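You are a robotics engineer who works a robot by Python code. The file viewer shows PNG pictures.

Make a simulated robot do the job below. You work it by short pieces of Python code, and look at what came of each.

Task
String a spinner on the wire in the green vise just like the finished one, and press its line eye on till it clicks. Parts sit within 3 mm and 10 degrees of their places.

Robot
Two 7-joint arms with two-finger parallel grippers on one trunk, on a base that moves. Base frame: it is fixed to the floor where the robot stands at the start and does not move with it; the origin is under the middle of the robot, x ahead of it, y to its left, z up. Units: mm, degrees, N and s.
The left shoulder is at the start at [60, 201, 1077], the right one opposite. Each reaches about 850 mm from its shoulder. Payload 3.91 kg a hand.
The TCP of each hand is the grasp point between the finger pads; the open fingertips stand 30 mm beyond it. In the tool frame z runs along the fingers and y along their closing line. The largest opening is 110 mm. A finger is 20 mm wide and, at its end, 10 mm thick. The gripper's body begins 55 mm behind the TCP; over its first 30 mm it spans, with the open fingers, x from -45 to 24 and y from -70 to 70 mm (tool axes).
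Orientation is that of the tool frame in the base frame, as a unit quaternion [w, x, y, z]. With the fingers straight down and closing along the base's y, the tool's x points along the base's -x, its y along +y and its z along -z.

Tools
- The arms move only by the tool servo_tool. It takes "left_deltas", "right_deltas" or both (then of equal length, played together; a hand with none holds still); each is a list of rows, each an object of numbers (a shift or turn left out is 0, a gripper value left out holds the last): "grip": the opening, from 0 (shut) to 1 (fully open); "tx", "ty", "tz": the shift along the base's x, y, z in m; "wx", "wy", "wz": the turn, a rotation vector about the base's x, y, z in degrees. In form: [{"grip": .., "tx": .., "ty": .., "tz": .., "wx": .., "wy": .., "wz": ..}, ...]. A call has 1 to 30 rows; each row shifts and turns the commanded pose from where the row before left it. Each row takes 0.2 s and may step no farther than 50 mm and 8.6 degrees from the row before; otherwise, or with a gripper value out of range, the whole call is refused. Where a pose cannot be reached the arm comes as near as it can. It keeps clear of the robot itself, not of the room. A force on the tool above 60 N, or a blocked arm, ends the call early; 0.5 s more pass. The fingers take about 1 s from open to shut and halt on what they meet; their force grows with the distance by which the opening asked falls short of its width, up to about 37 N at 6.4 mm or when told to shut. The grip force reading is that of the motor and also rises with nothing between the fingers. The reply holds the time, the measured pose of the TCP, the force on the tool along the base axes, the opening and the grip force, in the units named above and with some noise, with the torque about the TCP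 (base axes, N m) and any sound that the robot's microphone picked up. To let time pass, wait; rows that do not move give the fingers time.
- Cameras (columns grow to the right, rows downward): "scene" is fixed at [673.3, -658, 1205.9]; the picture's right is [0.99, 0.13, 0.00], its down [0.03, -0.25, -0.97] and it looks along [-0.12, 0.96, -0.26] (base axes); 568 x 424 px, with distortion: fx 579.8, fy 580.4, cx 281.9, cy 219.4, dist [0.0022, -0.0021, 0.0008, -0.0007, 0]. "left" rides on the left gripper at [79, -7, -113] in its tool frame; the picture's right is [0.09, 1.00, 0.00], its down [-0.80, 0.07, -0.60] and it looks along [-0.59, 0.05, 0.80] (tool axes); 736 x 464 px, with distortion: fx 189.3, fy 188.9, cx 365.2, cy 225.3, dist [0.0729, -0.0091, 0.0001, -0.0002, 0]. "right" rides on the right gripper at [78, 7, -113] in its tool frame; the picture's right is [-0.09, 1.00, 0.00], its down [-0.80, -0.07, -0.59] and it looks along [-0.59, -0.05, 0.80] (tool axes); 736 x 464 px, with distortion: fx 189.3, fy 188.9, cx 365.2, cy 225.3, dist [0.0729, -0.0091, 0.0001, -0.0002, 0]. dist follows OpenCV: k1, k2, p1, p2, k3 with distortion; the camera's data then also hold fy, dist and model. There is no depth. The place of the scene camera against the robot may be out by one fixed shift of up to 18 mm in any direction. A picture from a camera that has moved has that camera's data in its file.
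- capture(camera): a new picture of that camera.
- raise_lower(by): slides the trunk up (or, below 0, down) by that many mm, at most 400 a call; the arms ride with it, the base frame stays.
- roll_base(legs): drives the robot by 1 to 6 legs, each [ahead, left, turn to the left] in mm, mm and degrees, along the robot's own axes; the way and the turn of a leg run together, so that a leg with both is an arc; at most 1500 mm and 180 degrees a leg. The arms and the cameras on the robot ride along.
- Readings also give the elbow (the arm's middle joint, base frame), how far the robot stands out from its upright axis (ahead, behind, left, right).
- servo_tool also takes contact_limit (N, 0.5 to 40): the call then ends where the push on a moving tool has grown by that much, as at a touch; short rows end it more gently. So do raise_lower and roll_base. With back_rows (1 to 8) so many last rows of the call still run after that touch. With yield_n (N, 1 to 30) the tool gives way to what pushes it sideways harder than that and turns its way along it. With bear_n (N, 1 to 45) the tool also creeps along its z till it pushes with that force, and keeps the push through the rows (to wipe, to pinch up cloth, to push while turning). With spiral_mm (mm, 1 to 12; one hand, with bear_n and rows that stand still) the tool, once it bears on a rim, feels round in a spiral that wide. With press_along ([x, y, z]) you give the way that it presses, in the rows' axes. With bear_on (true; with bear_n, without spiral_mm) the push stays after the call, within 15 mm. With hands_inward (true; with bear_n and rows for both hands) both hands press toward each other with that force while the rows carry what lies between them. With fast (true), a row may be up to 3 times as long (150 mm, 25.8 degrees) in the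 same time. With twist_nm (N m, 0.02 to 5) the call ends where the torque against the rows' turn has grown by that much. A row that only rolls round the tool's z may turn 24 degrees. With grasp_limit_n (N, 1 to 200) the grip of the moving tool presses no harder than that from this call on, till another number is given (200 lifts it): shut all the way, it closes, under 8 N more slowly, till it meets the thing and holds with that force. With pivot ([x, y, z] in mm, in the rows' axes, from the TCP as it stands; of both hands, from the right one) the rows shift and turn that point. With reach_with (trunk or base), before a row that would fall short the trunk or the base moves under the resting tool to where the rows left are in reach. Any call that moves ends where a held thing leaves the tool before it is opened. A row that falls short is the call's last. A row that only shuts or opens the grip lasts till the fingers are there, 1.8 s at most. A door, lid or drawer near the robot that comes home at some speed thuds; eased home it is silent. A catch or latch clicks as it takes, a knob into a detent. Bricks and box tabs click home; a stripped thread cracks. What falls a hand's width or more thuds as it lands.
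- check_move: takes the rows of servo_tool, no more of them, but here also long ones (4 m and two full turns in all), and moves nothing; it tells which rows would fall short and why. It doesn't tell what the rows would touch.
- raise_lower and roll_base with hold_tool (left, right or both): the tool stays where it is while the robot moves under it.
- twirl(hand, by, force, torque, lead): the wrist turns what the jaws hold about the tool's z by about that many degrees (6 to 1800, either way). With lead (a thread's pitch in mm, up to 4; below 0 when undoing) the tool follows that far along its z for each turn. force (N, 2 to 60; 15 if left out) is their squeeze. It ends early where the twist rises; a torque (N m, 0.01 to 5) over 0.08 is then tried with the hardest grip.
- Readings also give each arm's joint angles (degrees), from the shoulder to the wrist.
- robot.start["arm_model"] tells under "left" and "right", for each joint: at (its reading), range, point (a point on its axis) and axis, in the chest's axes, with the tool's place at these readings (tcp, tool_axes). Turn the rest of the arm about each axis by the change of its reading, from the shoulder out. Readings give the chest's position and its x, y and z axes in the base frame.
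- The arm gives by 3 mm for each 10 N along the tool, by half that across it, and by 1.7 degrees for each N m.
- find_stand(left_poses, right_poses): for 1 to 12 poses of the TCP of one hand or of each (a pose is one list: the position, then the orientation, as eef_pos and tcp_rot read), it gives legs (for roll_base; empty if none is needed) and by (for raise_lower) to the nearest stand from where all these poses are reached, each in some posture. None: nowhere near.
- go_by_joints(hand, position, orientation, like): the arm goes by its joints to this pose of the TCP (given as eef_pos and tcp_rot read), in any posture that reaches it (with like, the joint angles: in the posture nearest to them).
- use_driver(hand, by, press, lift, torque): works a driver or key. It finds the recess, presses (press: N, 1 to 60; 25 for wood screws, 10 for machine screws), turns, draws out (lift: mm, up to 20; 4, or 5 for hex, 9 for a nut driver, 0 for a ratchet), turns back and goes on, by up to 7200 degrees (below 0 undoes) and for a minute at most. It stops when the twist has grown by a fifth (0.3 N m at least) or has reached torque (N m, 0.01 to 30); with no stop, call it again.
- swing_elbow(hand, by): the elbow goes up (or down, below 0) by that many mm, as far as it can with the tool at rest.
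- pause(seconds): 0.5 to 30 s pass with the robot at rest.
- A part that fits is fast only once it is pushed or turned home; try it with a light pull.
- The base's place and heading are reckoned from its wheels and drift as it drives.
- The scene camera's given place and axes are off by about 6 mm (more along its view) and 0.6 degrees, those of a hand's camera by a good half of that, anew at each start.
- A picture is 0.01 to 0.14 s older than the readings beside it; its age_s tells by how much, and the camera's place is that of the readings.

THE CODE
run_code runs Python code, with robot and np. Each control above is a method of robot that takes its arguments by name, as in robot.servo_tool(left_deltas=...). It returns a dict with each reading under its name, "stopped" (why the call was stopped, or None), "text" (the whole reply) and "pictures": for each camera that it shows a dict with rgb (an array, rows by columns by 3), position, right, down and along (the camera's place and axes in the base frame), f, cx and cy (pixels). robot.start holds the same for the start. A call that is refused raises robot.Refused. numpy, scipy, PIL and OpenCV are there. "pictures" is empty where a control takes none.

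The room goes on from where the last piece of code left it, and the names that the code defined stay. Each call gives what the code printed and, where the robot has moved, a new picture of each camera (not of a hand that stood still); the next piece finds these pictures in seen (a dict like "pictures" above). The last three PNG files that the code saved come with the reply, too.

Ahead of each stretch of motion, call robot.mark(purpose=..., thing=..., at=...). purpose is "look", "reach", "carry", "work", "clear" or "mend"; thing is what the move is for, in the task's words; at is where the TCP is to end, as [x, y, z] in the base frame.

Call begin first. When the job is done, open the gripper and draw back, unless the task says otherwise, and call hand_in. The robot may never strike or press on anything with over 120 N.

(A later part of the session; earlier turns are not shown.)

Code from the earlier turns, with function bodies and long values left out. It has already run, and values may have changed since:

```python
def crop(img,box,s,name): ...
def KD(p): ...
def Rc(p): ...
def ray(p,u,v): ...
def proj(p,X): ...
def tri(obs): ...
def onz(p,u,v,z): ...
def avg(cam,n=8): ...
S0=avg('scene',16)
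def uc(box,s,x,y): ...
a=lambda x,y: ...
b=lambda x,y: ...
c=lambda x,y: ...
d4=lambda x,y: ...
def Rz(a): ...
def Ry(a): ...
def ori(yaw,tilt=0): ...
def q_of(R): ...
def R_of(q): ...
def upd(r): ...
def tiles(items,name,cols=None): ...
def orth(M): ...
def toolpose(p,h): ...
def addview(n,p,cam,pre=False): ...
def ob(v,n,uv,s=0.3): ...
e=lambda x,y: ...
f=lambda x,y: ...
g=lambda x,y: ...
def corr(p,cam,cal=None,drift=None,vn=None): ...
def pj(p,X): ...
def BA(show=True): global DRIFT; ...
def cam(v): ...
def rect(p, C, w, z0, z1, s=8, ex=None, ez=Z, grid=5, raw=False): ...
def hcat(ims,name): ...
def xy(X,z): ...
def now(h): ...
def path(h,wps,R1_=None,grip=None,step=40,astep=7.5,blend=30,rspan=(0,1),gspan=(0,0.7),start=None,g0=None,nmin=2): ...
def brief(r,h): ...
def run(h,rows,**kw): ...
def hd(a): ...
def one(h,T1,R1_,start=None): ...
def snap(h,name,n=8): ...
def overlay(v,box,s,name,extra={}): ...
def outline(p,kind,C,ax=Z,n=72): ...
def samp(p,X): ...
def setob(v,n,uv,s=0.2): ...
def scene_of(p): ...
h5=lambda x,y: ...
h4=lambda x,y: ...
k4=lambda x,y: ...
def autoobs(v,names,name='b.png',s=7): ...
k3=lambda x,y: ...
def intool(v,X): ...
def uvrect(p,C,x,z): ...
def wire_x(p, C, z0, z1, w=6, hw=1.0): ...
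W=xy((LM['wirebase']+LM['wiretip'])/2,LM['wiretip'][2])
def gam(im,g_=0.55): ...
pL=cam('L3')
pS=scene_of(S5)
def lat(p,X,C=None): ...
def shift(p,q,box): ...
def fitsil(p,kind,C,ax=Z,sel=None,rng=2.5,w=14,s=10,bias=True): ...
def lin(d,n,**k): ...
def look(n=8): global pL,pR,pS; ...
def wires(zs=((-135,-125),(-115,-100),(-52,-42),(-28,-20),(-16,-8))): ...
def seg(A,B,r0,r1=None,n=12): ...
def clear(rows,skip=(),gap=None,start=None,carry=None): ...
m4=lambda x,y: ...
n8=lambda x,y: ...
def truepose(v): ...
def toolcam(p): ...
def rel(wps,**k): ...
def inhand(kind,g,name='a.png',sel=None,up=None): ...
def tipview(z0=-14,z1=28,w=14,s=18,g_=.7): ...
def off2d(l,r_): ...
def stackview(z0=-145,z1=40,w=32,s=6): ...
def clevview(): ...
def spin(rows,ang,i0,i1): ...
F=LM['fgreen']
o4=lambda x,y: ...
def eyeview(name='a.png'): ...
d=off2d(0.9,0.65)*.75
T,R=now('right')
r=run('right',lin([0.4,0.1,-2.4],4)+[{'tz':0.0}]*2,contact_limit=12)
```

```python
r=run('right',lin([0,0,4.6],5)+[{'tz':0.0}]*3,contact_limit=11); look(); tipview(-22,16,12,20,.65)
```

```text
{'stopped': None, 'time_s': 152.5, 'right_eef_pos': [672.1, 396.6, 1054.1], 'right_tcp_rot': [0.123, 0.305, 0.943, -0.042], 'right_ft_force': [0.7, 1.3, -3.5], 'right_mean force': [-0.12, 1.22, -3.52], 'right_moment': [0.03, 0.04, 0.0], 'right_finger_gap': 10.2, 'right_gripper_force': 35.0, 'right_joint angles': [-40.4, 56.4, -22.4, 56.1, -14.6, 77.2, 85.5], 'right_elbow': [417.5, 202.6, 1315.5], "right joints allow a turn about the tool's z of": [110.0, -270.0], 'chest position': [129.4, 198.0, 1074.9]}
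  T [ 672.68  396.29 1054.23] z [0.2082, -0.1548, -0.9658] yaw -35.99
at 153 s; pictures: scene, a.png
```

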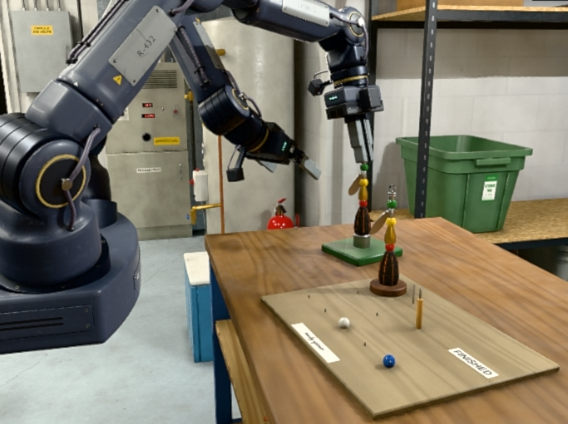

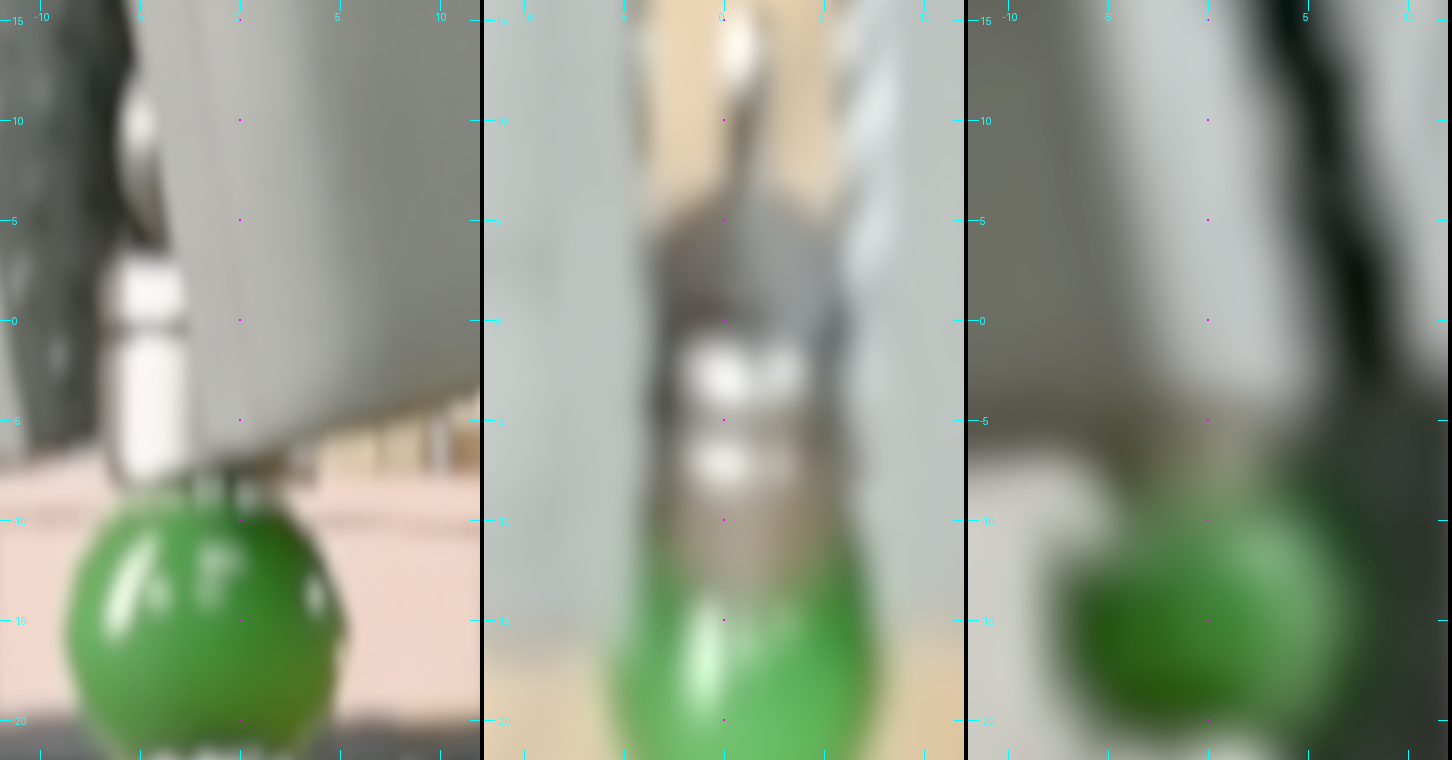

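```python
T,R=now('right'); TF=T+[-60,-50,100]
robot.mark(purpose='clear',thing='line eye',at=TF.tolist())
r=run('right',lin([0,0.1,-1.6],1)+[{'grip':0.36}])
rows=path('right',[T-50*R[:,2],TF],None,grip=1.0,gspan=(.4,1),step=25); print(robot.check_move(right_deltas=rows)['text'])
r=run('right',rows); look(10)
Wf=xy(W,889.6); Ff=xy(F,F[2]-125.5)
hcat([gam(rect(pL,Wf,38,-8,165,6),.8),gam(rect(pS,Wf,38,-8,165,6),.8),gam(rect(pS,Ff,38,-8,165,6),.8)],'a.png')
hcat([gam(rect(pL,Wf,38,-8,165,6),.8),gam(rect(cam('R2'),Ff,30,-8,165,6),.8)],'b.png')
tiles([(S0['rgb'],(290,140,500,400),3),(pS['rgb'],(290,140,500,400),3)],'c.png')
```

```text
{'stopped': None, 'time_s': 153.4, 'right_eef_pos': [671.9, 396.5, 1053.8], 'right_tcp_rot': [0.123, 0.305, 0.943, -0.042], 'right_ft_force': [0.1, 0.9, -0.5], 'right_moment': [0.0, -0.01, -0.01], 'right_finger_gap': 40.1, 'right_gripper_force': 0.0, 'right_joint angles': [-40.3, 56.5, -22.4, 56.1, -14.6, 77.2, 85.5], 'right_elbow': [414.7, 204.2, 1315.9], "right joints allow a turn about the tool's z of": [110.0, -270.0], 'chest position': [129.2, 197.7, 1074.9]}
  T [ 673.01  395.82 1053.72] z [0.2076, -0.1554, -0.9658] yaw -36.00
every row is in reach
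{'stopped': None, 'time_s': 155.5, 'right_eef_pos': [613.0, 346.3, 1153.9], 'right_tcp_rot': [0.124, 0.306, 0.943, -0.04], 'right_ft_force': [-1.1, -0.2, -0.4], 'right_moment': [0.03, -0.01, 0.01], 'right_finger_gap': 109.6, 'right_gripper_force': 0.1, 'right_joint angles': [-48.8, 40.1, -24.2, 66.5, -17.3, 84.7, 86.5], 'right_elbow': [364.3, 139.0, 1376.3], "right joints allow a turn about the tool's z of": [120.0, -280.0], 'chest position': [129.0, 197.6, 1074.9]}
  T [ 611.76  346.92 1153.4 ] z [0.2117, -0.153, -0.9653] yaw -35.92
at 155 s; pictures: scene, right, a.png, b.png, c.png
```

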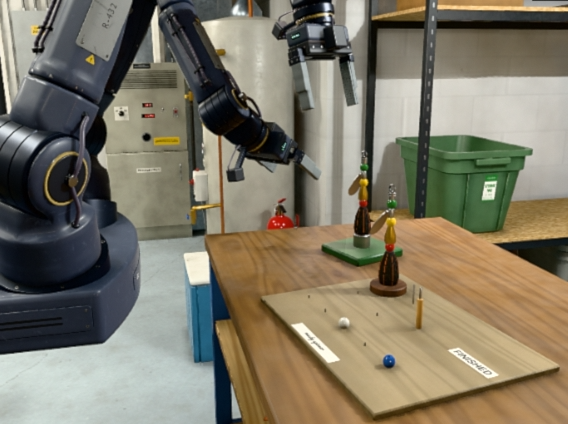

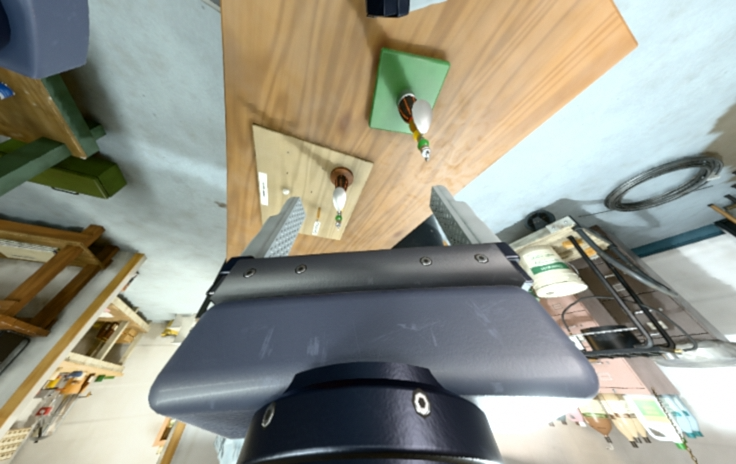

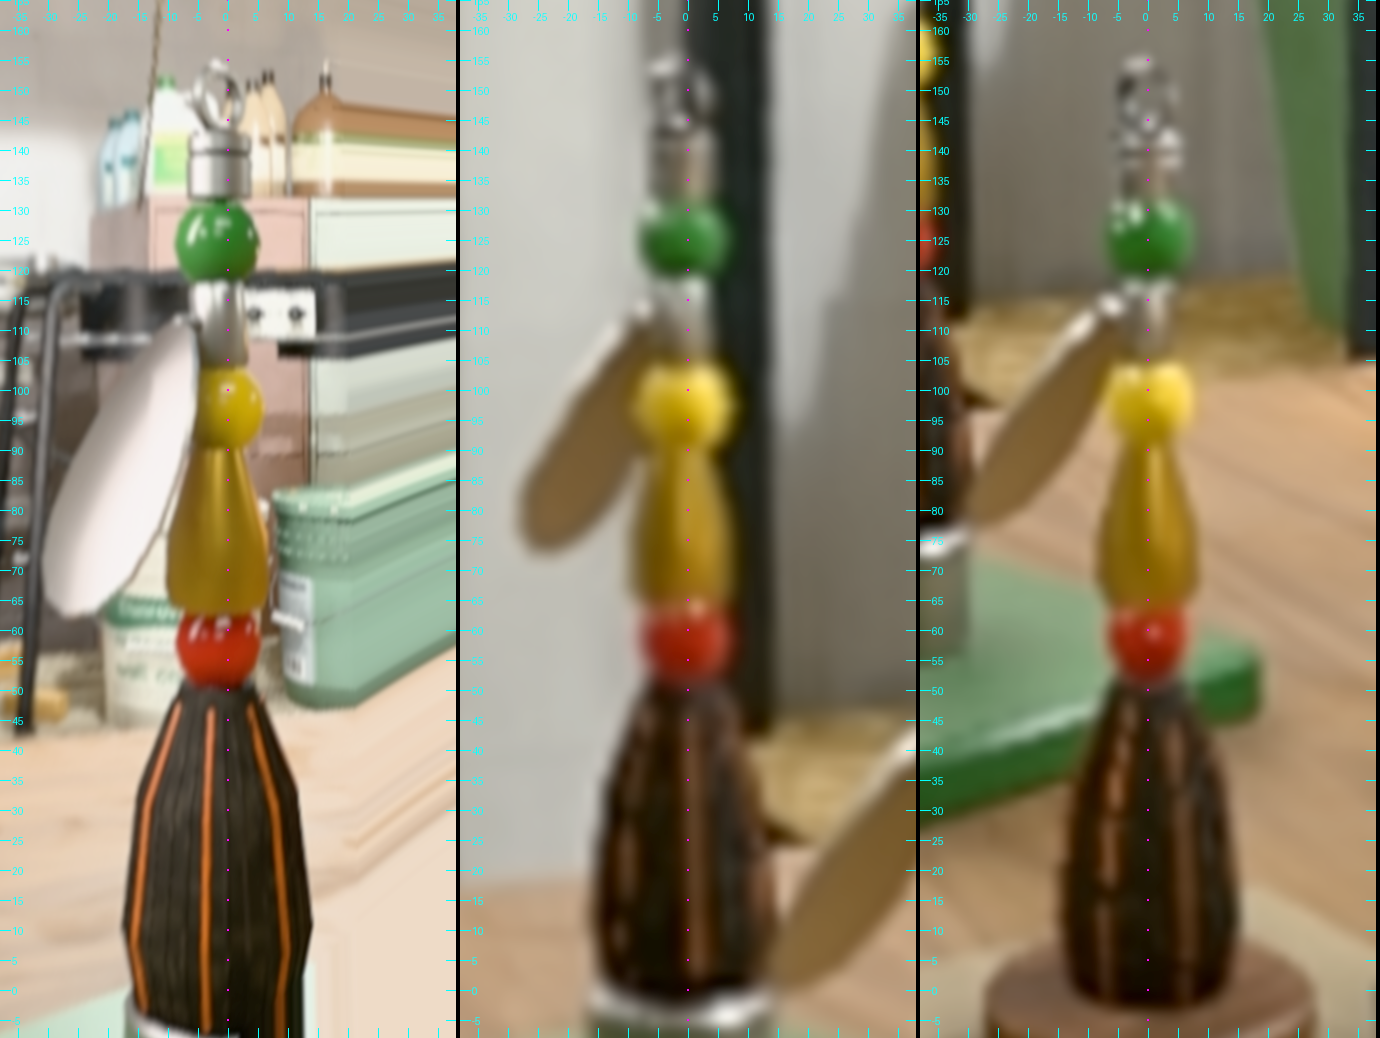

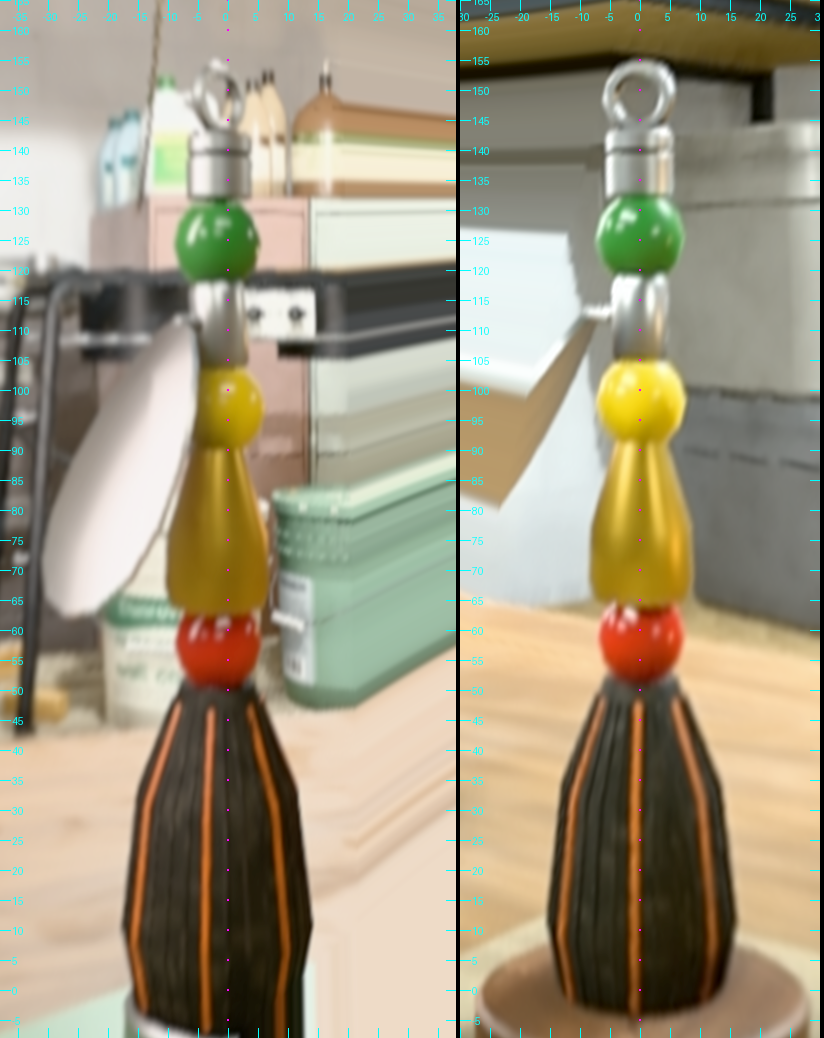

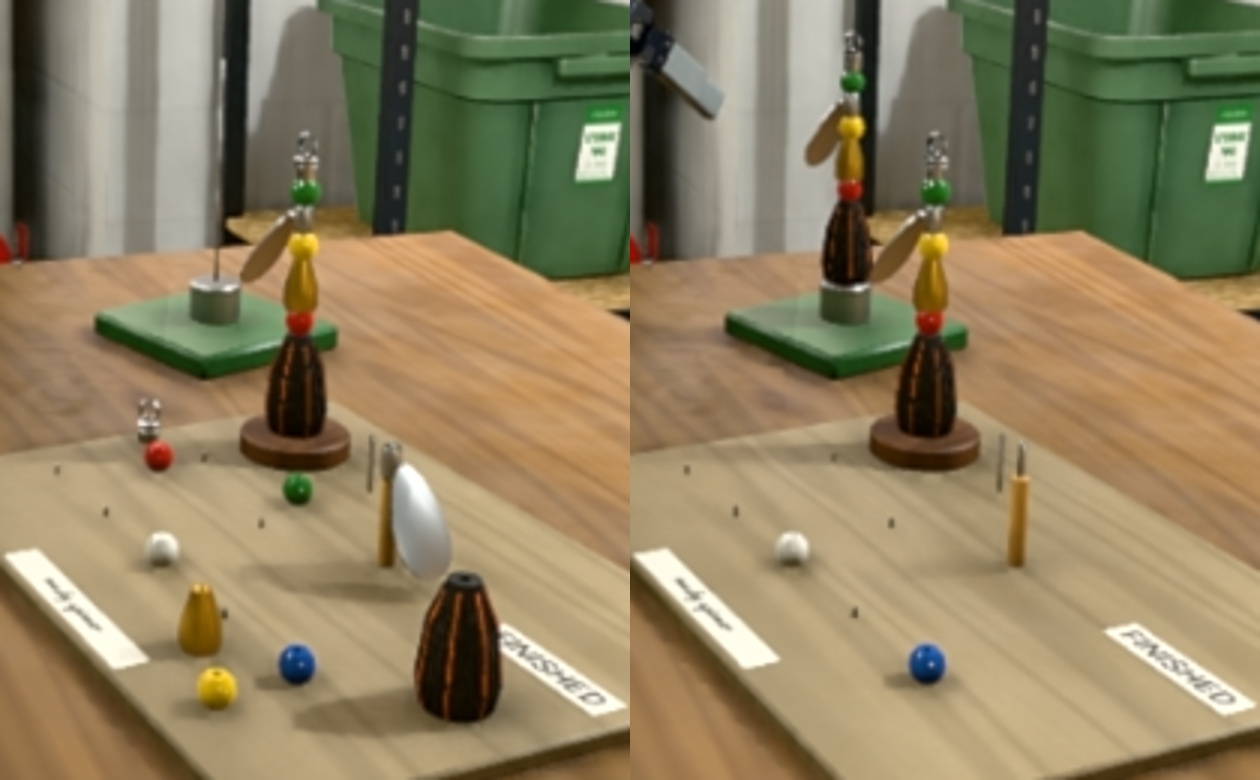

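Request:
hand_in()

```text
Handed in.
```

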